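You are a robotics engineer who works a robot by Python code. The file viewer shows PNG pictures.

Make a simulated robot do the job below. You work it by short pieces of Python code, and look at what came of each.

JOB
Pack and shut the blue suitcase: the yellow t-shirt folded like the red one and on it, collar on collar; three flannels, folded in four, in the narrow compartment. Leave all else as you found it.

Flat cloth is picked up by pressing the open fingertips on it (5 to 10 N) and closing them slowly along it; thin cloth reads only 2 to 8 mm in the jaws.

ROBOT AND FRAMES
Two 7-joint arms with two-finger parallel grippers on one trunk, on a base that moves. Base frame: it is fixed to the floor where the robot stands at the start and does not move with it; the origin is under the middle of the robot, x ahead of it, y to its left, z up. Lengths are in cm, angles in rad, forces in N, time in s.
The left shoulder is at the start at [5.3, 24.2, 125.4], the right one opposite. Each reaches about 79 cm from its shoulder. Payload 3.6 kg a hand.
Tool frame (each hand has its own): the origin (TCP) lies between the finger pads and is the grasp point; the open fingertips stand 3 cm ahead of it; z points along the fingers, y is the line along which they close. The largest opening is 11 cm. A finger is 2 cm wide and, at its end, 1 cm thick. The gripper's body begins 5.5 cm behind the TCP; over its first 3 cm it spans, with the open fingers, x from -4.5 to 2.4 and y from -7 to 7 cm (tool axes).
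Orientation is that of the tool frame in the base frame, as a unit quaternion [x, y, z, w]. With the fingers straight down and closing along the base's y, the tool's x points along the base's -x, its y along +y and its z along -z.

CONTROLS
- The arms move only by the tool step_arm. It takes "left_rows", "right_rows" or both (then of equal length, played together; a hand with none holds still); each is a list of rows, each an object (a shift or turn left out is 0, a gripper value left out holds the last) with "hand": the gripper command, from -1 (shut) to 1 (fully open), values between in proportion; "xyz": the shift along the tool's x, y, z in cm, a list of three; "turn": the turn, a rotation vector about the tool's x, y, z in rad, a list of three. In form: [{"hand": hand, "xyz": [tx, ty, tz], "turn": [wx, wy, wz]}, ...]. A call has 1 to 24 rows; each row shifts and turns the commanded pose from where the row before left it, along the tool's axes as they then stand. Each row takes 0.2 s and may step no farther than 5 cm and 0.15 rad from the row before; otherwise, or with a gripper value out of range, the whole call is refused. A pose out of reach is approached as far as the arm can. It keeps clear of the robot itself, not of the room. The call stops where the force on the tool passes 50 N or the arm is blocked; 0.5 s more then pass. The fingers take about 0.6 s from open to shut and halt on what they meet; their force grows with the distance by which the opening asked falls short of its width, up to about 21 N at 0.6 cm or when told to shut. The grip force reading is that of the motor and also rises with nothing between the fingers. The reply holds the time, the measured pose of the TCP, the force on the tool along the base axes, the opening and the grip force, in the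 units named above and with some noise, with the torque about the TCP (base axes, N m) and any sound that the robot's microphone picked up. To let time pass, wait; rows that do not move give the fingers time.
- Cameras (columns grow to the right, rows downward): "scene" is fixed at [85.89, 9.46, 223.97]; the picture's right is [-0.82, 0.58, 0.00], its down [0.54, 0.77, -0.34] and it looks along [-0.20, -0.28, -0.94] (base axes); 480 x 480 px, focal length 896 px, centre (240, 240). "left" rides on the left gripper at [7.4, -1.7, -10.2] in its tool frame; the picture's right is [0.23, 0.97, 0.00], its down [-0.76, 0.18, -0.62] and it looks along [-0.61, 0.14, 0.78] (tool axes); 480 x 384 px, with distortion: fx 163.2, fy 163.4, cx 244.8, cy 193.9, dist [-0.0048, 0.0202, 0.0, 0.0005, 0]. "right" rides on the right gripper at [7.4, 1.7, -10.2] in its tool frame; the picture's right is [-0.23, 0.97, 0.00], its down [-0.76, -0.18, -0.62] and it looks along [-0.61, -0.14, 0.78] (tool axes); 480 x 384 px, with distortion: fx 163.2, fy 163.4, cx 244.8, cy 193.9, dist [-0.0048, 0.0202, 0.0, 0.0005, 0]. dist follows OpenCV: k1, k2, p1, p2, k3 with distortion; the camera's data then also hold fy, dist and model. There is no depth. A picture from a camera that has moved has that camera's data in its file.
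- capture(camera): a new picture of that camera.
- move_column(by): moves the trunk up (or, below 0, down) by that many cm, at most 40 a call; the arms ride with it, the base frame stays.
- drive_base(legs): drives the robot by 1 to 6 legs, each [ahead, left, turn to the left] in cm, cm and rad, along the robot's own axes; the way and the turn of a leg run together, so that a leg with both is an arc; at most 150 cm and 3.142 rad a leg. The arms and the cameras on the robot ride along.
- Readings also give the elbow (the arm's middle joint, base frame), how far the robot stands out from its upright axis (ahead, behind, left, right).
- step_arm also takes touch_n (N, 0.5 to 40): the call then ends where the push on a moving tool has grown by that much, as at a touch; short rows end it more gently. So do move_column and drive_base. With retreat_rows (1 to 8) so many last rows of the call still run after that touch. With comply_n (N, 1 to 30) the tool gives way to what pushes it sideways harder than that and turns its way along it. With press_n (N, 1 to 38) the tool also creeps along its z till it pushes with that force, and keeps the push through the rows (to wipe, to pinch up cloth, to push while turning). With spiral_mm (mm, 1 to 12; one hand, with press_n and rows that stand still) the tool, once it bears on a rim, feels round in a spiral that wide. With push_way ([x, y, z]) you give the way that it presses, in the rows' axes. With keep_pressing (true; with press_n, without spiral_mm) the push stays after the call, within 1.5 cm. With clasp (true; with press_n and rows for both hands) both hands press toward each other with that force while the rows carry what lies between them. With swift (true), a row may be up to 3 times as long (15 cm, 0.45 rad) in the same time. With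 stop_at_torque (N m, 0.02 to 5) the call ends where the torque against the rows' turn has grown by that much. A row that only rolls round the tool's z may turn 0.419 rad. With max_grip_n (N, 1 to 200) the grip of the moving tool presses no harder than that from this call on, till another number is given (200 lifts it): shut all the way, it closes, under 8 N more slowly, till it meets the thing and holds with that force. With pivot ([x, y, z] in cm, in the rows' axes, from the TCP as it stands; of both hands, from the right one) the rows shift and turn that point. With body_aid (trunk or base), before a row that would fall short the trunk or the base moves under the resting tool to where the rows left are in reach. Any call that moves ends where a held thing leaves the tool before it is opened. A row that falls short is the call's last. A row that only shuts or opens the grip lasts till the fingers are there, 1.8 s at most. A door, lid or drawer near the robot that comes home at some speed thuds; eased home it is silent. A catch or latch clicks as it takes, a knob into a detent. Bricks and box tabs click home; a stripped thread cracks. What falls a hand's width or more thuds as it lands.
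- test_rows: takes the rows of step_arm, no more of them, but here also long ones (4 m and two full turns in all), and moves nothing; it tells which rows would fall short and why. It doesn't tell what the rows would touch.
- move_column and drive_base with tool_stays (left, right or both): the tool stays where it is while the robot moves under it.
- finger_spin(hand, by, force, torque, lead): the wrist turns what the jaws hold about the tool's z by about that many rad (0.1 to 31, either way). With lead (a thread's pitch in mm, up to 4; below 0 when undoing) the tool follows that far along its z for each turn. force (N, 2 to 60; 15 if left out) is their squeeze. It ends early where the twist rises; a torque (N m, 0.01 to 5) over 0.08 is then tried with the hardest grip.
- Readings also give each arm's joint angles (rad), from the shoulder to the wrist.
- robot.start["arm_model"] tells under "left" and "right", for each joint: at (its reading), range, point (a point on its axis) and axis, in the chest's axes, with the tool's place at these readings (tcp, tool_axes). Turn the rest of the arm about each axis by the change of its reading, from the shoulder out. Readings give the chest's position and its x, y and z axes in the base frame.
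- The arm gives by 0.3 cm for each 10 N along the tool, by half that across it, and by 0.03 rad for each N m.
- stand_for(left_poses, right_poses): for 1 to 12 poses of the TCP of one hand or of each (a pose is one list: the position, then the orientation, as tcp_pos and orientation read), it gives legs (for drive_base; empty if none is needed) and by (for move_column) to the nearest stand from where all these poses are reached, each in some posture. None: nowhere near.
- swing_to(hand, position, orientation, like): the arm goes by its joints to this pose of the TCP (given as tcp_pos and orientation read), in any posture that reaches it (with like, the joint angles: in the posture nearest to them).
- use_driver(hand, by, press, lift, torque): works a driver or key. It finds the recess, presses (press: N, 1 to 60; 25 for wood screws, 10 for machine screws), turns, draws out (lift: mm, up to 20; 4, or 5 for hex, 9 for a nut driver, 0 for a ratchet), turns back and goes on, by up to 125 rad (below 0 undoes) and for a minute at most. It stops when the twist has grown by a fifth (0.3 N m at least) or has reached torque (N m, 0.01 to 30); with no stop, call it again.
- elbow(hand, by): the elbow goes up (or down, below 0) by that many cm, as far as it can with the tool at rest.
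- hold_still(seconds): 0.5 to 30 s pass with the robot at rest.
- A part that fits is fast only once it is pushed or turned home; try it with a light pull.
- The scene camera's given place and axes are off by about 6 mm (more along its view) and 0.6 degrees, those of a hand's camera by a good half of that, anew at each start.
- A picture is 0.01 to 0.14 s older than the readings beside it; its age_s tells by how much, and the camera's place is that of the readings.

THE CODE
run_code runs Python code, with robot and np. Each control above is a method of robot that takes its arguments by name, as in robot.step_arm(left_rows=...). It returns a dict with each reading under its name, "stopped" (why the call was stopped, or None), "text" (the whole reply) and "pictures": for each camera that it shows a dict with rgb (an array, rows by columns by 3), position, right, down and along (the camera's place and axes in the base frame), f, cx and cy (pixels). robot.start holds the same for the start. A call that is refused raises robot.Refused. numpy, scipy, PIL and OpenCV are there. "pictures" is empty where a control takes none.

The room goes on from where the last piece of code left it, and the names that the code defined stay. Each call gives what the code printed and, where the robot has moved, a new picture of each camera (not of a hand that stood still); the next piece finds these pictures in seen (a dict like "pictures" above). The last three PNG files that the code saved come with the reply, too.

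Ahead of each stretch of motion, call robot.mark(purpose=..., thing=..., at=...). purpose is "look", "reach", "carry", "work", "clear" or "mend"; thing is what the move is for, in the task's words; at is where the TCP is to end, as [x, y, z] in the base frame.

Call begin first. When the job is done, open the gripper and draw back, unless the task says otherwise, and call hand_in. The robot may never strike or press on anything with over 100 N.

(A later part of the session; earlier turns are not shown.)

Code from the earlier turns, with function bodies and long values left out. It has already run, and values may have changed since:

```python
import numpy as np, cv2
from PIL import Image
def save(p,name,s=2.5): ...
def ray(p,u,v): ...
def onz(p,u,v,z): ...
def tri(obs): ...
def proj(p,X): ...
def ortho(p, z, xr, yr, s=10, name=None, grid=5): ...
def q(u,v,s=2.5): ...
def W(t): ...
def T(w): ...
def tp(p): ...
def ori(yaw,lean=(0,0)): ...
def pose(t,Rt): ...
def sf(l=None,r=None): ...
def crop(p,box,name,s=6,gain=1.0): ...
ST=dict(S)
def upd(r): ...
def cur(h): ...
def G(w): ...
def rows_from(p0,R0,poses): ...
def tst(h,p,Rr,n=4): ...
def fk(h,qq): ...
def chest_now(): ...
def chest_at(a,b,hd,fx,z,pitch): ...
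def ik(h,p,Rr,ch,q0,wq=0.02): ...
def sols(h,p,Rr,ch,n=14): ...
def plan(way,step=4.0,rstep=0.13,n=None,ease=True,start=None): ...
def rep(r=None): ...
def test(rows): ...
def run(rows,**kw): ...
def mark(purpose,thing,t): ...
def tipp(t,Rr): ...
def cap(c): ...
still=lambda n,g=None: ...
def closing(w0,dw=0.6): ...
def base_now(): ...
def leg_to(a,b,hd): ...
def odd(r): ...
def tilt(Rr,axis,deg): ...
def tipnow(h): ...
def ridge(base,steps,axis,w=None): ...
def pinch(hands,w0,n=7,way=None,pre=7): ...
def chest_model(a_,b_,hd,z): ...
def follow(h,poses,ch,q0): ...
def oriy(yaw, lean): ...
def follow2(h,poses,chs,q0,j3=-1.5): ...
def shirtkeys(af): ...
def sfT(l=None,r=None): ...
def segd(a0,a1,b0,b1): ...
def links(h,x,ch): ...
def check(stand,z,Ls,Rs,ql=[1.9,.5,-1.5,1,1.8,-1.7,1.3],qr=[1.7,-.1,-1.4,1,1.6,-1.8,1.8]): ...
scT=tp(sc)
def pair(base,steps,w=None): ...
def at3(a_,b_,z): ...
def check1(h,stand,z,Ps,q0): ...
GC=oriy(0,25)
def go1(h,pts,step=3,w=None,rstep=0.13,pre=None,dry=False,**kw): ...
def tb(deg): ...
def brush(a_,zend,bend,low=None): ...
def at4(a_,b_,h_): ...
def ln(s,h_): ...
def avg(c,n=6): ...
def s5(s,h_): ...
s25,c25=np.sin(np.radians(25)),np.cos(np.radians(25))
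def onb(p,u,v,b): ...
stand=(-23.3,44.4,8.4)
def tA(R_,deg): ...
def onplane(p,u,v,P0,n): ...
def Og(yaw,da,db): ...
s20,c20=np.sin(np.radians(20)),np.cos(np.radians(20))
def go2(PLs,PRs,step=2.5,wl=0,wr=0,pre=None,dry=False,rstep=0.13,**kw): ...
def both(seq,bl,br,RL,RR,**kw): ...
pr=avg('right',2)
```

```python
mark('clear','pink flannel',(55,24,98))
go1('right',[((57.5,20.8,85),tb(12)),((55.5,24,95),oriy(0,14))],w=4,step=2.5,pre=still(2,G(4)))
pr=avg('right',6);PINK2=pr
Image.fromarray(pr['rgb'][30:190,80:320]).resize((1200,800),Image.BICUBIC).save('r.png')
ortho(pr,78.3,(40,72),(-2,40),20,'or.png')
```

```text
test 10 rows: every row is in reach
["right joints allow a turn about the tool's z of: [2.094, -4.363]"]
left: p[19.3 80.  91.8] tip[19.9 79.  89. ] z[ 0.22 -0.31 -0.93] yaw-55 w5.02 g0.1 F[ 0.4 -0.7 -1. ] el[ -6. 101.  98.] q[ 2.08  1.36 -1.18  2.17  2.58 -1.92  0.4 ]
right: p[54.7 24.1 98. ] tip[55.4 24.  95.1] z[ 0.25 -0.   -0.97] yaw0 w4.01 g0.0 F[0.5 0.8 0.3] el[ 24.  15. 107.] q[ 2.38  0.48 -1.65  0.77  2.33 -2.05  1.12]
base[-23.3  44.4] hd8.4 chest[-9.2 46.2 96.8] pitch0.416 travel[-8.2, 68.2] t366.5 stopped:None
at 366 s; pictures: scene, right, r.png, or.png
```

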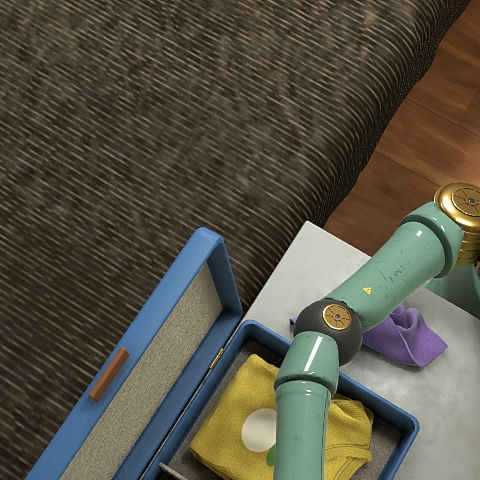

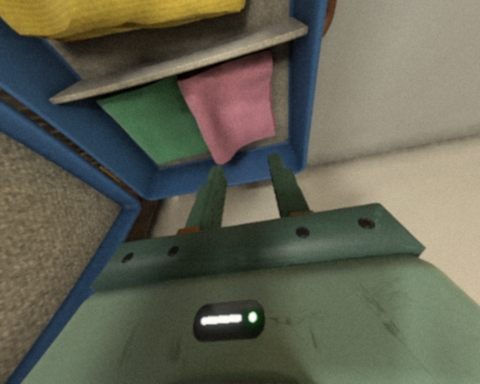

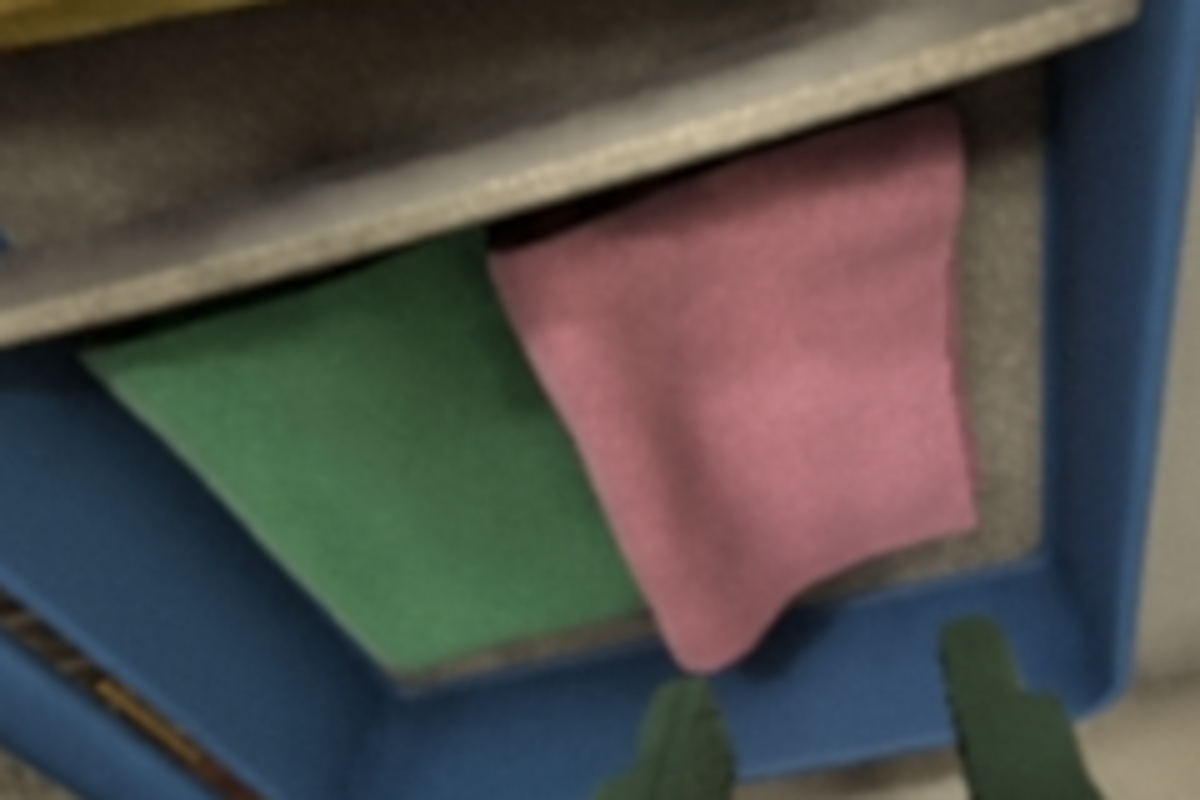

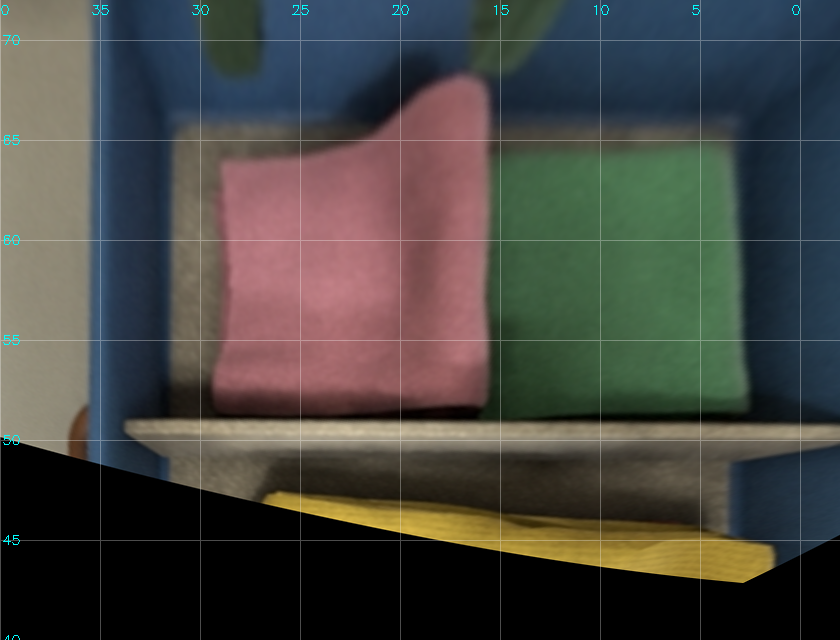

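```python
im=ortho(scT,77.3,(0,24),(2,36),36,None,grid=0)
im=np.clip((im.astype(float)-20)*1.35,0,255).astype(np.uint8)
for a_ in range(0,25,5): cv2.putText(im,str(a_),(2,int((24-a_)*36)+4),0,0.5,(0,255,255),1)
for b_ in range(5,36,5): cv2.putText(im,str(b_),(int((36-b_)*36)-9,14),0,0.5,(0,255,255),1)
Image.fromarray(im).save('os.png')
pl=avg('left',10)
im=pl['rgb'][165:230,55:125].astype(float);im=np.clip((im-20)*1.5,0,255).astype(np.uint8)
Image.fromarray(im).resize((910,845),Image.BICUBIC).rotate(180).save('l.png')
```

```text
at 366 s; pictures: os.png, l.png
```

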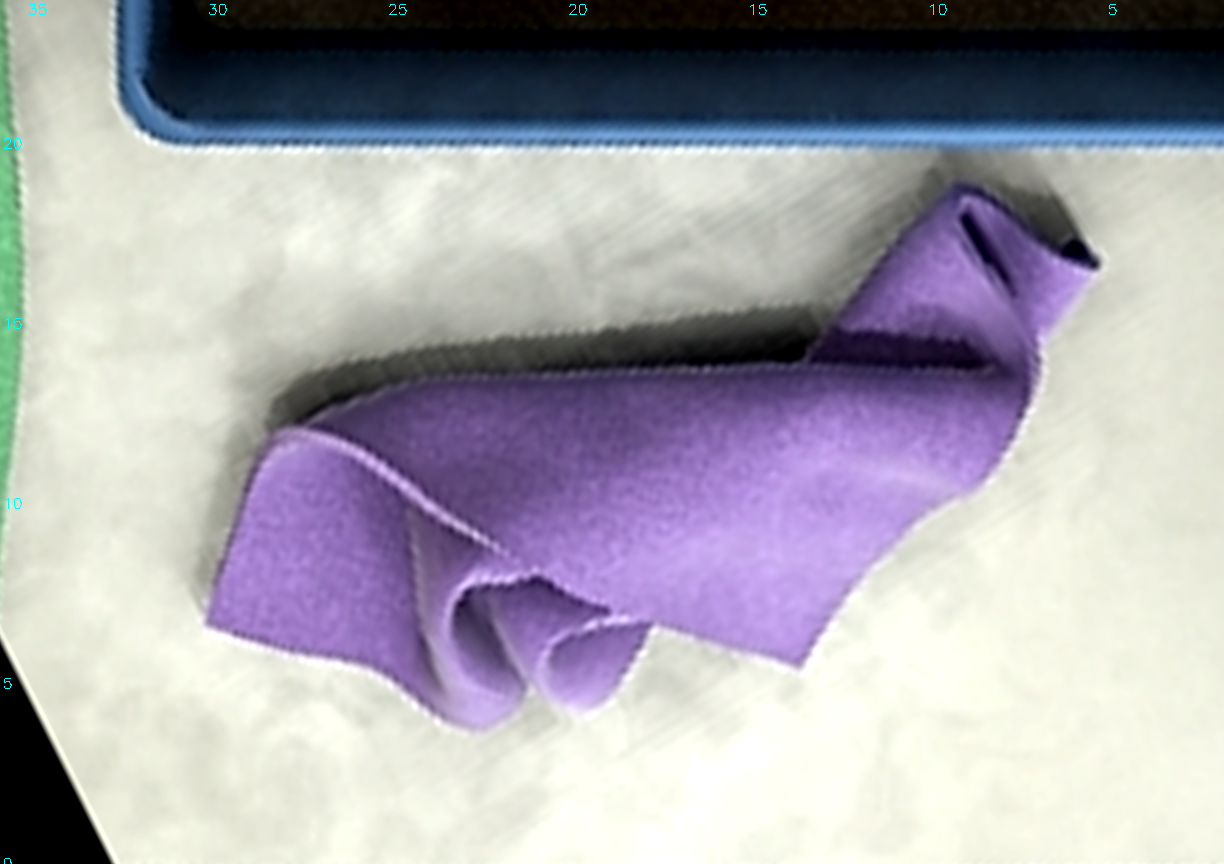

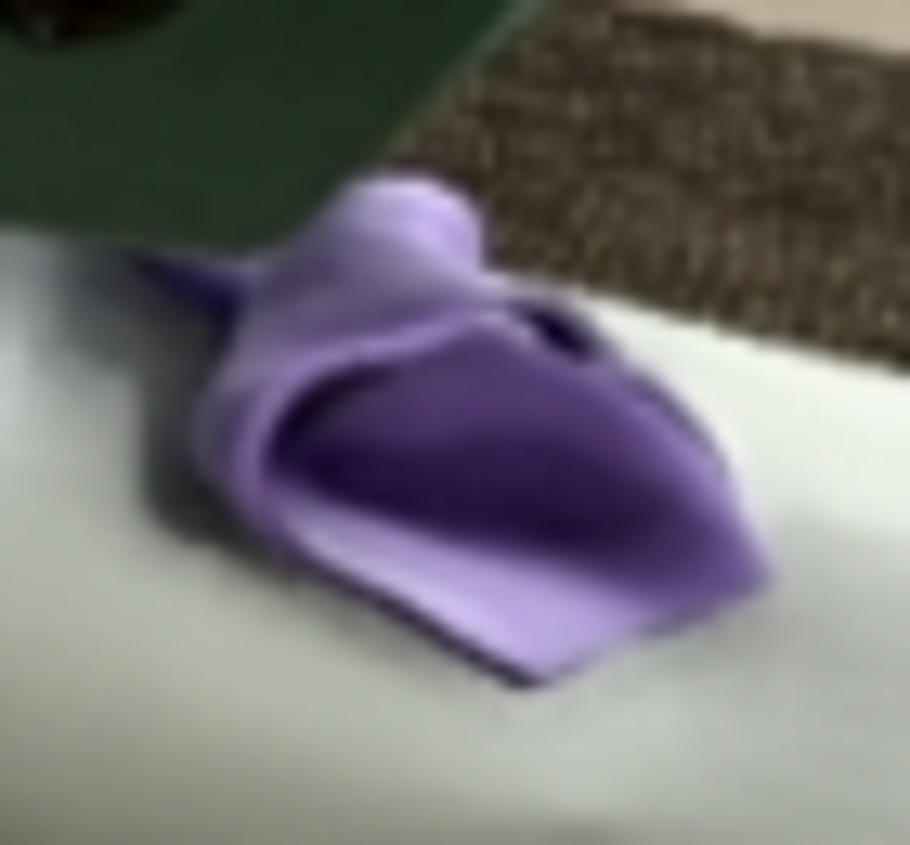

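```python
Ls=[((12,45,92),oriy(-55,25)),((8.5,29.5,77),oriy(-60,25)),((10,34,90),oriy(-65,25)),((20,55,101),Og(-75,10,-15)),((40,66,102),Og(-80,25,-12))]
Rs=[((25,18,95),oriy(45,15)),((8,14.5,77),oriy(60,15)),((10,15,90),oriy(60,15)),((20,35,101),Og(70,10,15)),((40,46,102),Og(80,25,12))]
for z in (108,114,120):
    check(stand,z,Ls,Rs,ql=ST['left_joint angles'],qr=ST['right_joint angles'])
    ch=chest_model(*stand,z);print(ch[0].round(1))
```

```text
(-23.3, 44.4, 8.4) 108
  L [ 1.96  0.3  -1.5   2.34  1.84 -1.56  1.44] 0.0 [ 13.  81. 112.] R [ 2.07  1.43 -1.5   2.21  2.33 -1.86  0.75] 0.0 [  2.  -7. 109.] wr [ 21.  14. 116.] d Lfore-Rhand 40.5 Lhand-Rfore 39.4
  L [ 1.1  -0.19 -1.5   1.91  1.29 -2.    1.34] 0.0 [ 7. 65. 87.] R [ 1.15  1.94 -1.53  2.51  1.63 -0.91 -0.1 ] 2.4 [-11.  -9. 113.] wr [ 7.  7. 97.] d Lfore-Rhand 29.1 Lhand-Rfore 28.1
  L [ 1.85 -0.06 -1.5   2.09  1.76 -1.6   1.37] 0.0 [ 15.  70. 108.] R [ 1.93  1.93 -1.47  2.51  2.44 -1.8   0.24] 2.8 [-13.  -9. 107.] wr [ 10.   8. 111.] d Lfore-Rhand 33.1 Lhand-Rfore 32.5
  L [ 2.21  0.57 -1.5   2.04  2.36 -1.64  0.54] 0.0 [  7.  88. 118.] R [ 2.28  0.96 -1.5   2.3   2.43 -1.74  0.85] 0.0 [ 13.   1. 116.] wr [ 16.  29. 122.] d Lfore-Rhand 30.3 Lhand-Rfore 30.3
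  L [ 2.08  0.56 -1.5   1.45  2.08 -1.59 -0.15] 0.0 [  9.  88. 115.] R [ 2.1   0.46 -1.5   1.58  1.98 -1.72  0.42] 0.0 [ 21.  15. 116.] wr [ 31.  42. 121.] d Lfore-Rhand 28.3 Lhand-Rfore 28.3
[-14.3  45.7 108. ]
(-23.3, 44.4, 8.4) 114
  L [ 1.6   0.33 -1.5   2.29  1.65 -1.67  1.36] 0.0 [ 11.  81. 109.] R [ 1.79  1.4  -1.5   2.17  2.09 -1.66  0.63] 0.0 [  1.  -7. 114.] wr [ 21.  14. 116.] d Lfore-Rhand 40.5 Lhand-Rfore 39.4
  L [ 0.9  -0.13 -1.5   1.78  1.08 -1.8   1.09] 0.0 [ 3. 66. 90.] R [ 0.87  1.75 -1.5   2.46  1.16 -0.83  0.24] 0.0 [ -8.  -9. 116.] wr [ 5. 10. 98.] d Lfore-Rhand 27.1 Lhand-Rfore 26.4
  L [ 1.48 -0.02 -1.5   2.03  1.58 -1.73  1.26] 0.0 [ 12.  70. 105.] R [ 1.54  1.87 -1.5   2.51  2.03 -1.41  0.11] 1.7 [-13.  -9. 115.] wr [  9.   9. 111.] d Lfore-Rhand 32.4 Lhand-Rfore 31.4
  L [ 1.95  0.57 -1.5   2.03  2.16 -1.62  0.51] 0.0 [  7.  88. 119.] R [ 1.99  0.96 -1.5   2.31  2.18 -1.68  0.81] 0.0 [ 12.   1. 118.] wr [ 16.  29. 122.] d Lfore-Rhand 30.3 Lhand-Rfore 30.3
  L [ 1.88  0.54 -1.5   1.4   1.94 -1.48 -0.23] 0.0 [  8.  87. 117.] R [ 1.89  0.45 -1.5   1.55  1.82 -1.63  0.36] 0.0 [ 19.  15. 118.] wr [ 31.  42. 121.] d Lfore-Rhand 28.3 Lhand-Rfore 28.3
[-16.6  45.4 114. ]
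(-23.3, 44.4, 8.4) 120
  L [ 1.32  0.35 -1.5   2.2   1.46 -1.67  1.21] 0.0 [  6.  81. 108.] R [ 1.54  1.35 -1.5   2.1   1.89 -1.48  0.54] 0.0 [  1.  -7. 118.] wr [ 21.  14. 116.] d Lfore-Rhand 40.5 Lhand-Rfore 39.4
  L [ 0.76 -0.1  -1.5   1.61  0.92 -1.58  0.87] 0.0 [-1. 66. 95.] R [ 0.72  1.56 -1.5   2.27  1.03 -0.77  0.28] 0.0 [ -7.  -9. 117.] wr [ 5. 10. 98.] d Lfore-Rhand 27.1 Lhand-Rfore 26.4
  L [ 1.2   0.01 -1.5   1.94  1.4  -1.72  1.08] 0.0 [  7.  71. 105.] R [ 1.2   1.77 -1.5   2.49  1.63 -1.14  0.17] 0.0 [-11. -10. 122.] wr [  7.  10. 111.] d Lfore-Rhand 31.3 Lhand-Rfore 30.3
  L [ 1.71  0.56 -1.5   2.    1.98 -1.59  0.46] 0.0 [  5.  87. 120.] R [ 1.72  0.95 -1.5   2.28  1.96 -1.61  0.75] 0.0 [ 11.   1. 120.] wr [ 16.  29. 122.] d Lfore-Rhand 30.3 Lhand-Rfore 30.3
  L [ 1.7   0.51 -1.5   1.32  1.83 -1.37 -0.32] 0.0 [  6.  86. 120.] R [ 1.7   0.42 -1.5   1.48  1.66 -1.53  0.29] 0.0 [ 18.  16. 120.] wr [ 31.  42. 121.] d Lfore-Rhand 28.3 Lhand-Rfore 28.3
[-18.6  45.1 120. ]
at 366 s; pictures: none, as the robot has not moved
```

```python
mark('reach','purple flannel',(9,22,90))
go2([((20,66,90),oriy(-55,24)),((19,53,90),oriy(-55,25))],[((42,24,96),oriy(20,14)),((28,24,95),oriy(45,12))],step=4,wl=4,wr=4)
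r=upd(robot.move_column(by=23,tool_stays='both'));rep(r)
pl=avg('left',3);pr=avg('right',3)
Image.fromarray(pl['rgb']).resize((960,768),Image.LANCZOS).save('l.png');Image.fromarray(pr['rgb']).resize((960,768),Image.LANCZOS).save('r.png')
```

```text
test 8 rows: every row is in reach
["left joints allow a turn about the tool's z of: [4.887, -2.269]", "right joints allow a turn about the tool's z of: [2.094, -4.189]"]
left: p[18.3 54.  92.6] tip[19.  52.9 89.9] z[ 0.25 -0.34 -0.91] yaw-55 w4.01 g0.0 F[ 0.4 -0.7 -1.2] el[ 13.  89. 104.] q[ 2.26  0.58 -1.3   2.3   2.26 -1.66  1.19]
right: p[27.6 23.5 97.9] tip[28. 24. 95.] z[ 0.15  0.15 -0.98] yaw45 w4.01 g0.1 F[ 0.9  0.6 -0.1] el[ 12.  -3. 105.] q[ 2.59  1.15 -1.54  2.09  2.77 -2.16  1.13]
base[-23.3  44.4] hd8.4 chest[-9.2 46.2 96.8] pitch0.416 travel[-8.2, 68.2] t368.5 stopped:None
left: p[18.3 54.  92.6] tip[19.  53.  89.9] z[ 0.25 -0.35 -0.9 ] yaw-55 w4.01 g0.1 F[ 0.2 -0.6 -1.1] el[  4.  88. 112.] q[ 1.43  0.6  -1.58  2.06  1.48 -1.33  0.78]
right: p[27.6 23.6 97.8] tip[28.  24.  94.9] z[ 0.14  0.15 -0.98] yaw45 w4.01 g0.0 F[0.5 0.5 0.2] el[  7.  -2. 120.] q[ 1.78  1.08 -1.75  1.96  1.93 -1.48  0.68]
base[-23.3  44.4] hd8.4 chest[-18.6  44.9 119.6] pitch0.140 travel[-31.2, 45.2] t372.6 stopped:None
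at 373 s; pictures: scene, right, left, l.png, r.png
```

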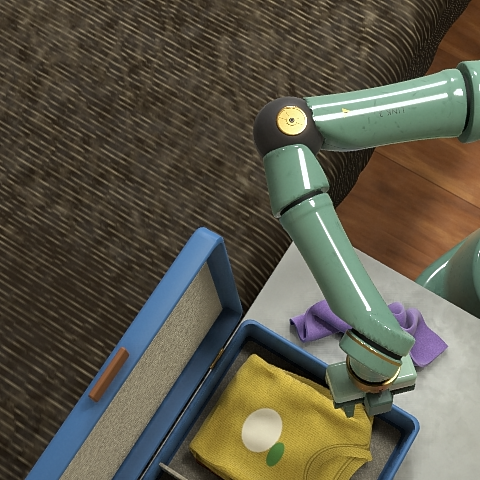

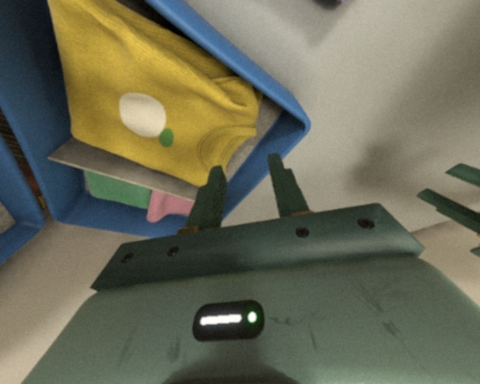

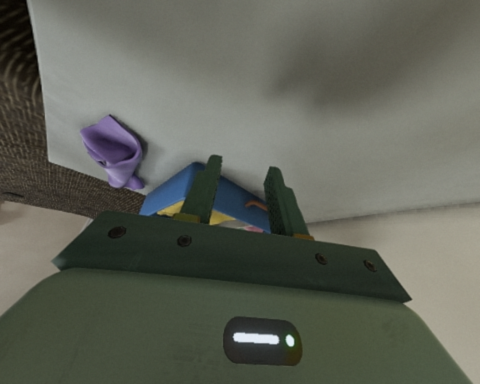

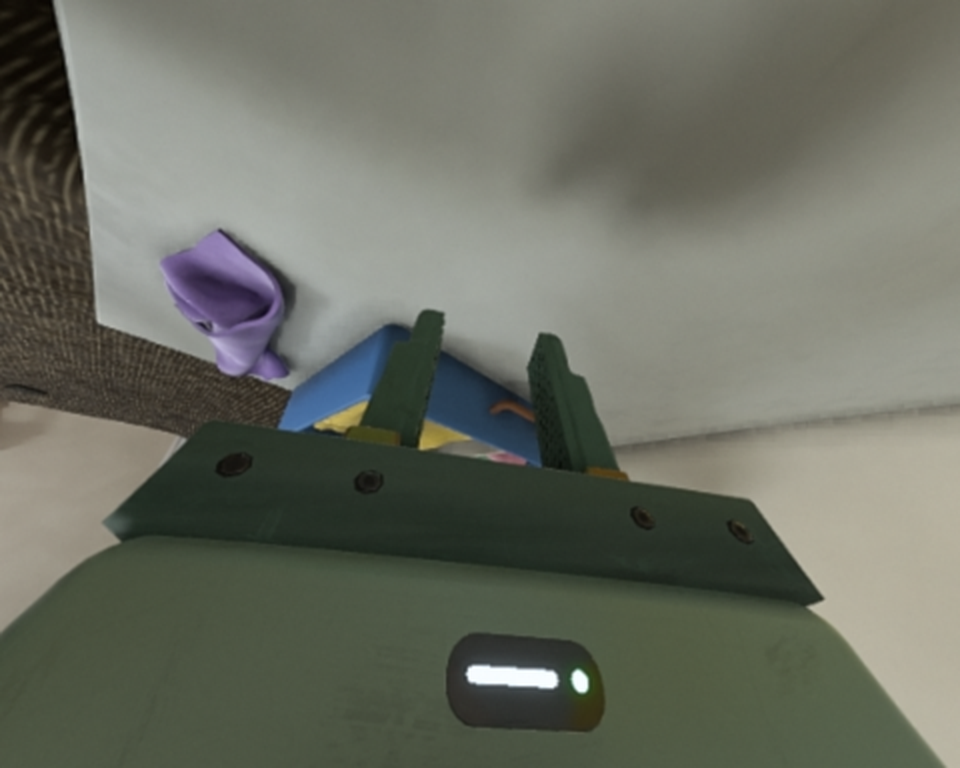

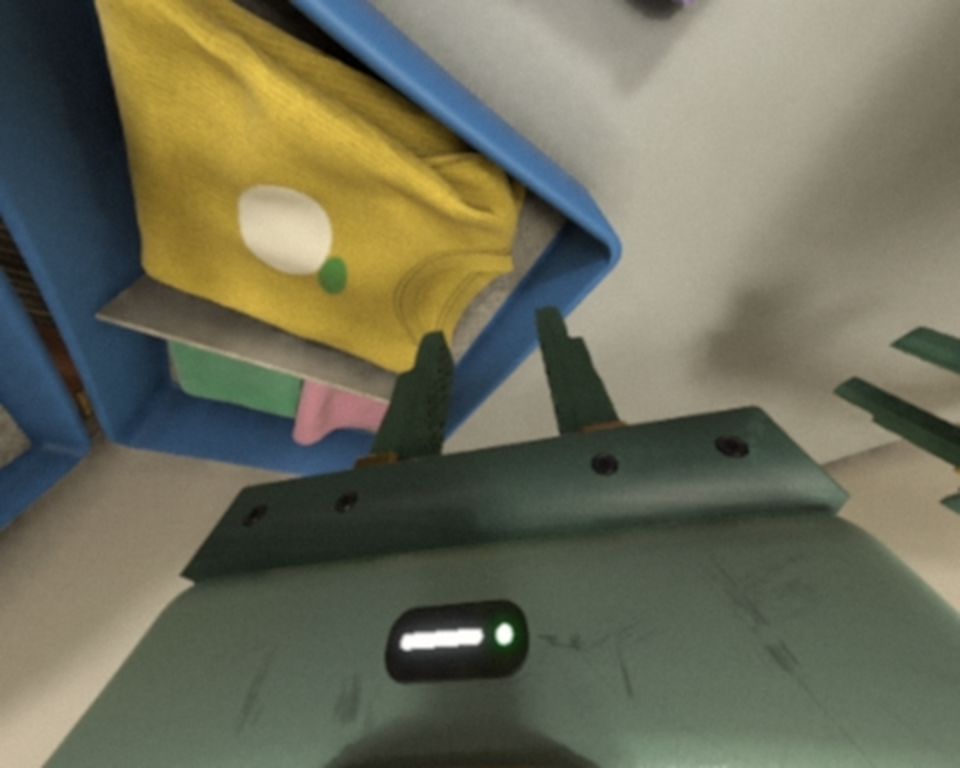

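```python
mark('reach','purple flannel',(7,22,86))
go2([((13,41,87),oriy(-55,25)),((7.5,32,83),oriy(-55,25))],[((15,17.5,93),oriy(48,14)),((7,13.5,84),oriy(50,15))],step=3.3,wl=3.8,wr=3.8)
pl=avg('left',4);pr=avg('right',4)
Image.fromarray(pr['rgb']).resize((960,768),Image.LANCZOS).save('r.png')
ortho(pl,76.9,(-2,24),(8,38),28,'ol.png');ortho(pr,77.2,(-2,24),(2,32),28,'or.png')
```

```text
test 10 rows: every row is in reach
["left joints allow a turn about the tool's z of: [4.712, -2.094]", "right joints allow a turn about the tool's z of: [2.618, -3.316]"]
left: p[ 6.7 33.1 85.7] tip[ 7.4 32.  83. ] z[ 0.24 -0.34 -0.91] yaw-55 w3.72 g0.0 F[ 0.2 -0.6 -1.3] el[  7.  68. 105.] q[ 1.23 -0.07 -1.78  1.86  1.18 -1.53  1.38]
right: p[ 6.4 12.9 87. ] tip[ 7.  13.5 84.1] z[ 0.17  0.2  -0.97] yaw50 w3.72 g0.0 F[0.5 0.8 0. ] el[-14. -10. 119.] q[ 1.54  1.8  -2.1   2.48  1.25 -1.02  0.36]
base[-23.3  44.4] hd8.4 chest[-18.7  44.8 119.8] pitch0.138 travel[-31.2, 45.2] t375.0 stopped:None
at 375 s; pictures: scene, right, left, r.png, ol.png, or.png
```

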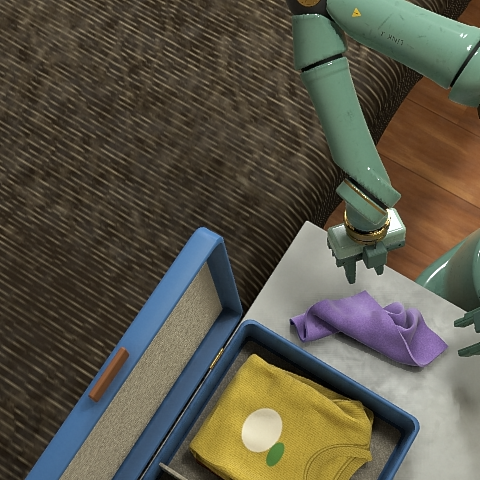

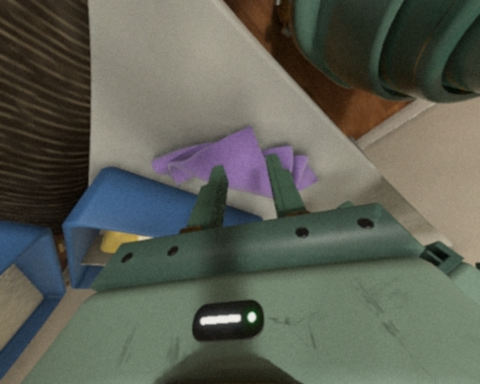

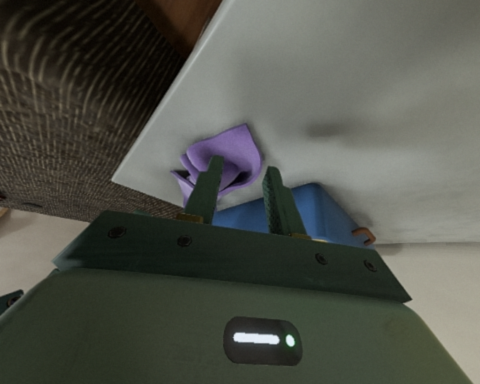

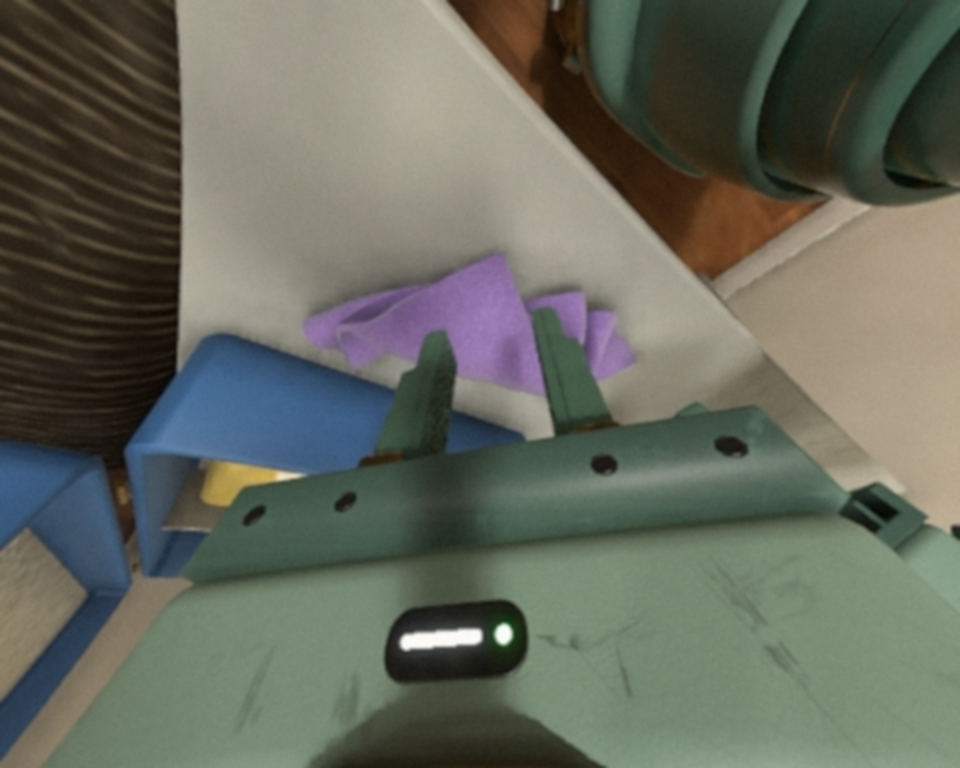

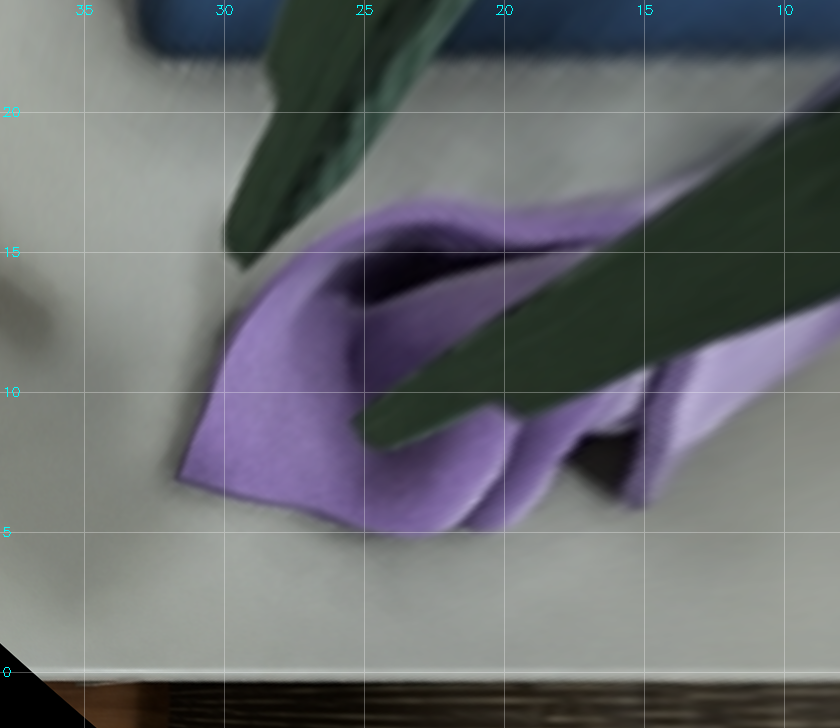

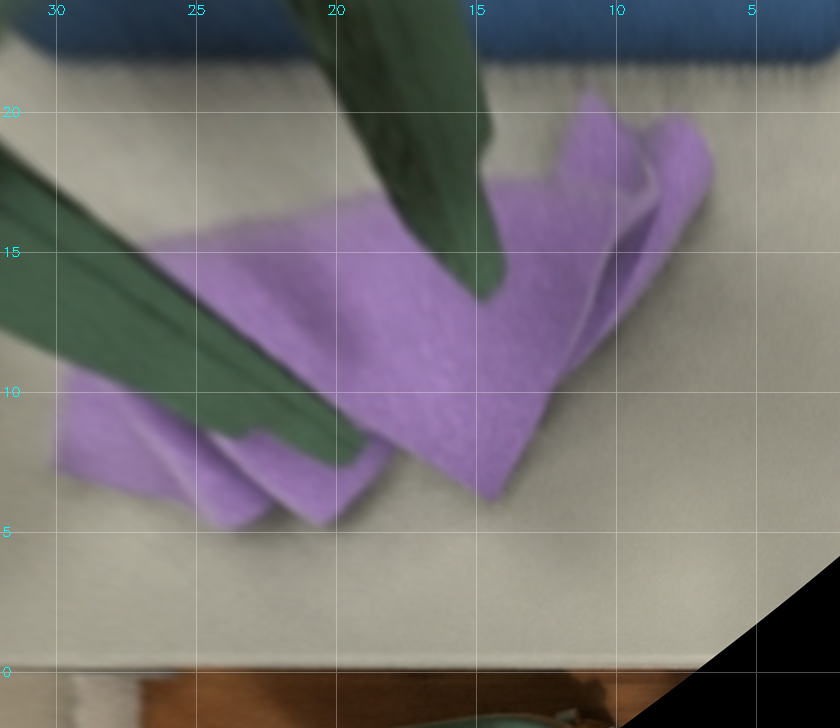

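```python
FA,FB=oriy(-60,22),oriy(50,18)
go2([((8.7,28.4,77.6),FA)],[((8.8,14.5,77.6),FB)],step=1.8,wl=3.7,wr=3.7)
pl=avg('left',3);pr=avg('right',3)
ortho(pl,76.9,(-2,24),(8,38),28,'ol.png');ortho(pr,77.0,(-2,24),(2,32),28,'or.png')
Image.fromarray(pr['rgb'][80:260,130:370]).resize((960,720),Image.BICUBIC).save('r.png')
```

```text
test 5 rows: every row is in reach
["left joints allow a turn about the tool's z of: [4.363, -2.094]", "right joints allow a turn about the tool's z of: [2.443, -3.491]"]
left: p[ 8.2 29.3 80.4] tip[ 8.8 28.4 77.6] z[ 0.19 -0.32 -0.93] yaw-60 w3.72 g0.0 F[ 0.3 -0.5 -0.9] el[  6.  64. 103.] q[ 1.15 -0.19 -1.82  1.55  1.16 -1.37  1.11]
right: p[ 8.1 13.8 80.5] tip[ 8.7 14.5 77.6] z[ 0.2   0.24 -0.95] yaw50 w3.72 g0.0 F[0.3 0.6 0.2] el[ -7.  -9. 117.] q[ 1.46  1.57 -2.25  2.3   0.91 -0.74  0.52]
base[-23.3  44.4] hd8.4 chest[-18.7  44.8 119.8] pitch0.138 travel[-31.2, 45.2] t376.3 stopped:None
at 376 s; pictures: scene, right, left, ol.png, or.png, r.png
```

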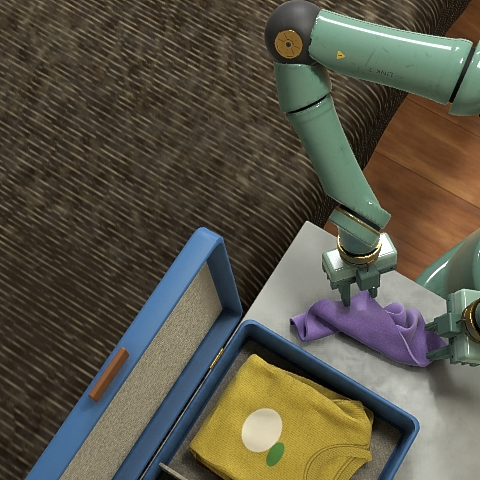

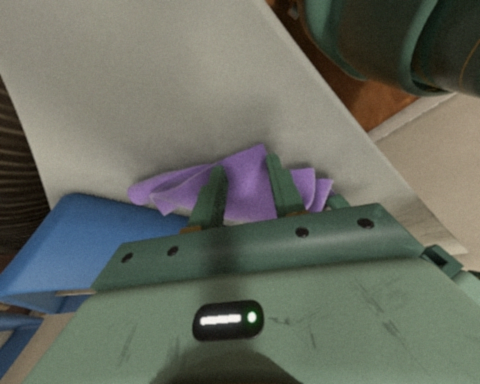

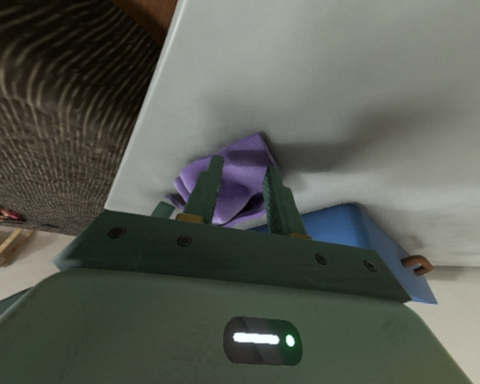

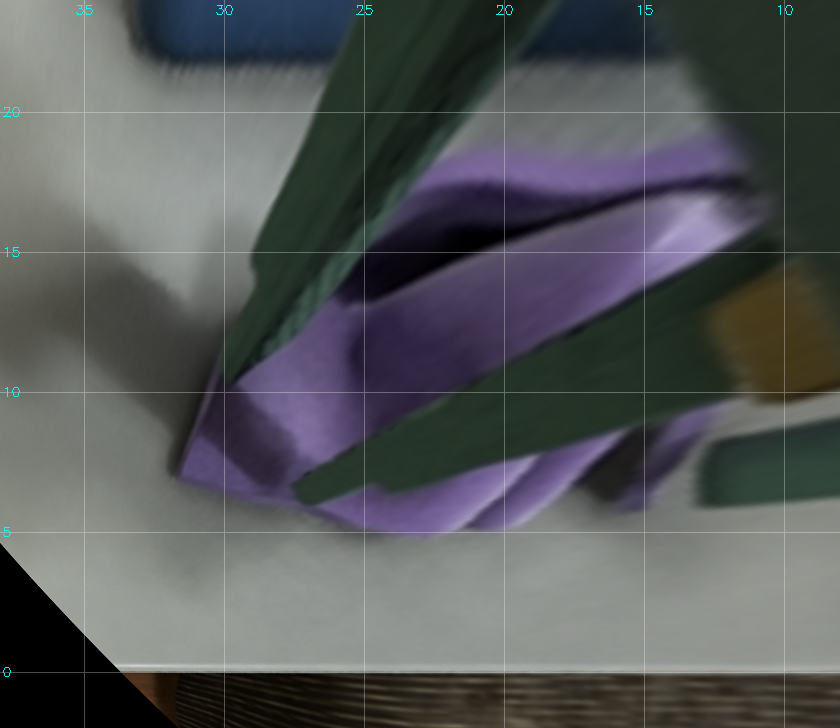

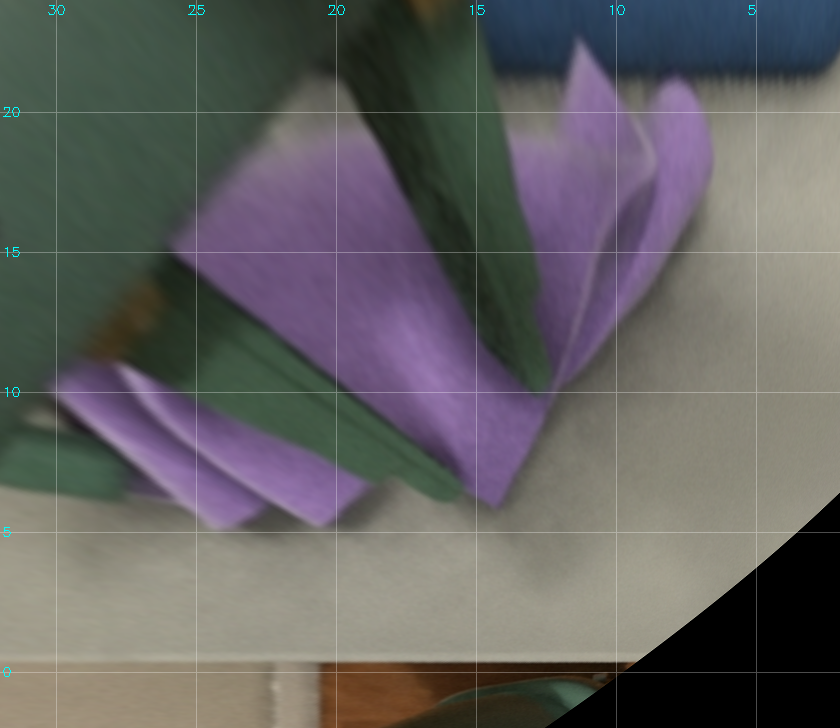

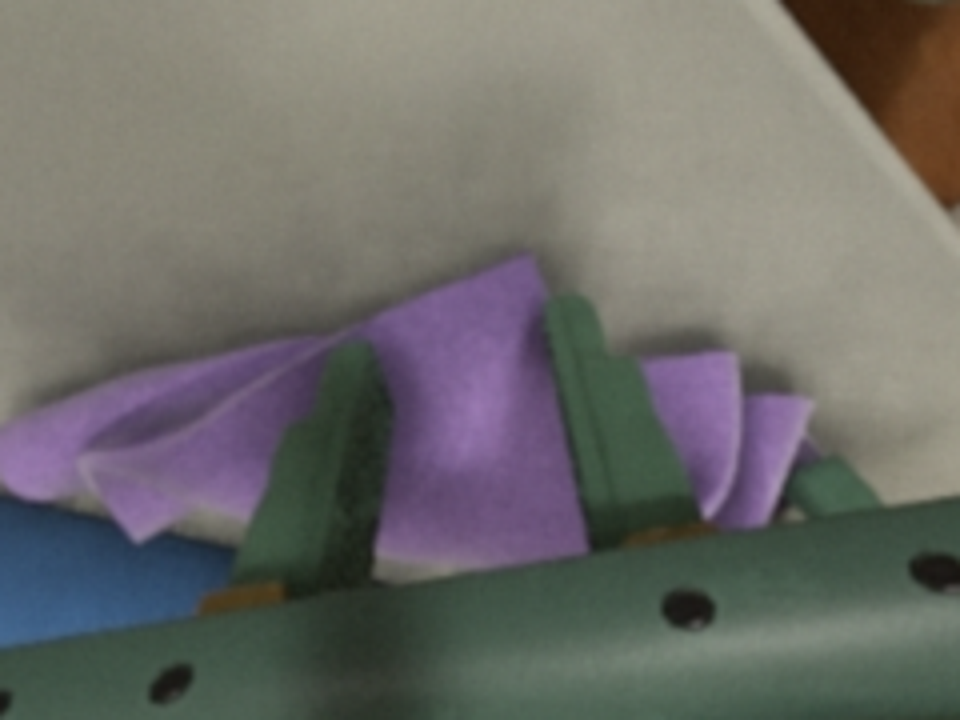

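```python
mark('work','purple flannel',(8,22,79.6))
go1('right',[((7.85,14.65,77.45),FB)],step=0.6,w=2.8)
cl=closing(3.7,0.6);cr=closing(2.8,0.4);cr=cr+cr[-1:]*(len(cl)-len(cr));cl=cl+cl[-1:]*(len(cr)-len(cl))
r=run({'left_rows':still(6)+cl,'right_rows':still(6)+cr},press_n=7,push_way=[s20,0,c20])
pl=avg('left',2);pr=avg('right',2)
Image.fromarray(pl['rgb'][80:260,130:370]).resize((960,720),Image.BICUBIC).save('l.png')
Image.fromarray(pr['rgb'][80:260,130:370]).resize((960,720),Image.BICUBIC).save('r.png')
```

```text
test 2 rows: every row is in reach
["right joints allow a turn about the tool's z of: [2.443, -3.491]"]
left: p[ 8.2 29.4 80.4] tip[ 8.8 28.4 77.6] z[ 0.19 -0.32 -0.93] yaw-60 w3.72 g0.1 F[ 0.2 -0.3 -0.8] el[  6.  64. 103.] q[ 1.15 -0.19 -1.82  1.55  1.15 -1.37  1.11]
right: p[ 7.3 13.9 80.3] tip[ 7.9 14.6 77.5] z[ 0.2   0.23 -0.95] yaw50 w2.81 g0.1 F[0.5 0.7 0.1] el[ -8. -10. 117.] q[ 1.45  1.58 -2.26  2.32  0.86 -0.74  0.57]
base[-23.3  44.4] hd8.4 chest[-18.7  44.8 119.8] pitch0.138 travel[-31.2, 45.2] t377.3 stopped:None
["left joints allow a turn about the tool's z of: [4.363, -2.269]", "right joints allow a turn about the tool's z of: [2.269, -3.665]"]
left: p[ 8.2 29.3 79.5] tip[ 8.8 28.3 76.7] z[ 0.19 -0.33 -0.92] yaw-60 w0.48 g5.3 F[-0.2 -0.3  7.1] el[  5.  64. 102.] q[ 1.13 -0.19 -1.82  1.53  1.12 -1.34  1.09]
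right: p[ 7.2 14.  79.1] tip[ 7.8 14.7 76.2] z[ 0.19  0.24 -0.95] yaw50 w0.34 g3.2 F[-0.5  1.3  6.8] el[ -6.  -9. 117.] q[ 1.42  1.54 -2.27  2.28  0.81 -0.69  0.6 ]
base[-23.3  44.4] hd8.4 chest[-18.9  44.9 119.8] pitch0.137 travel[-31.2, 45.2] t385.4 stopped:None
at 385 s; pictures: scene, right, left, l.png, r.png
```

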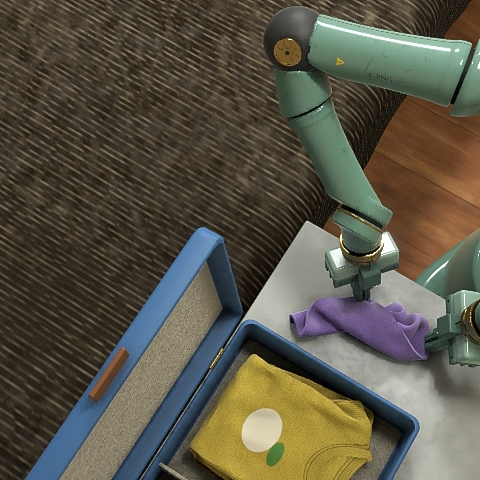

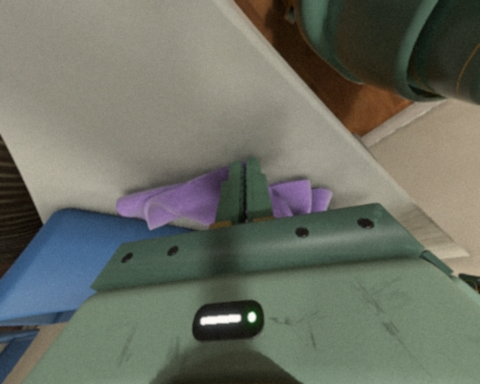

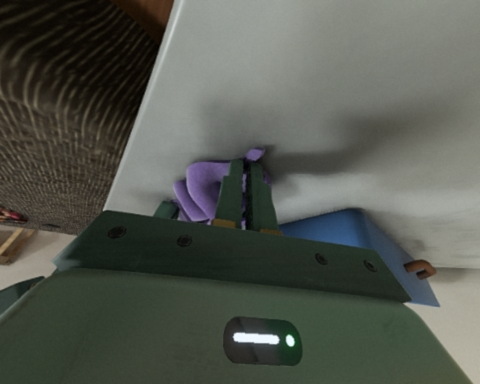

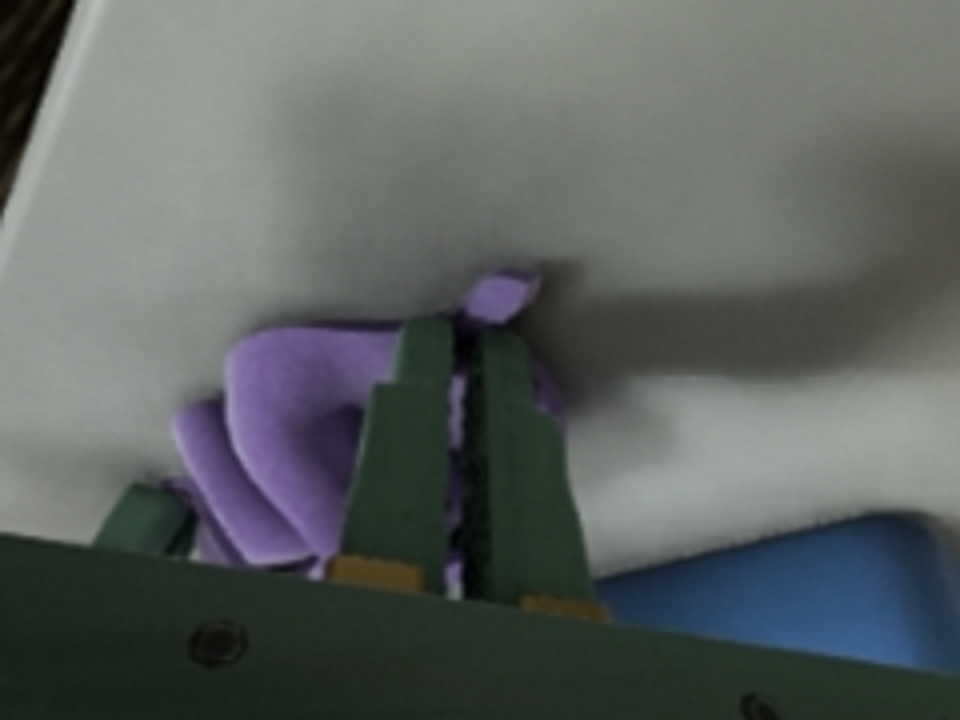

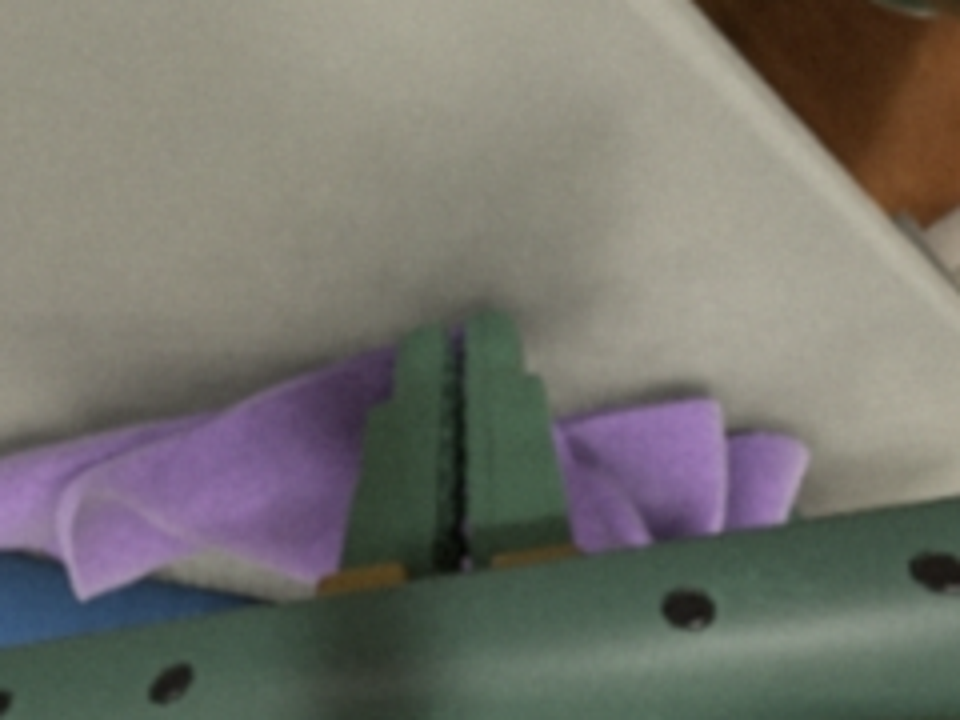

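```python
print(G(0))
mark('carry','purple flannel',(13,37,100))
go2([((9.3,31,82),oriy(-62,22)),((11,38,90),oriy(-66,20)),((13.5,46.5,98),oriy(-70,18))],
    [((8.8,16,82),oriy(54,18)),((11,20.5,90),oriy(62,17)),((13.5,28,98),oriy(70,15))],step=2.3)
pl=avg('left',2);pr=avg('right',2)
Image.fromarray(pl['rgb']).resize((960,768),Image.LANCZOS).save('l.png');Image.fromarray(pr['rgb']).resize((960,768),Image.LANCZOS).save('r.png')
```

```text
-1.0
test 15 rows: right hand would fall short: row 9, 11 (row 9: joint 4 at its end (1 is at the shoulder); short by 2.0 cm and 0.035 rad; another posture of the arm reaches the last pose; with body_aid the robot looks for a place from which the rows are in reach)
at 385 s; pictures: scene, l.png, r.png
```

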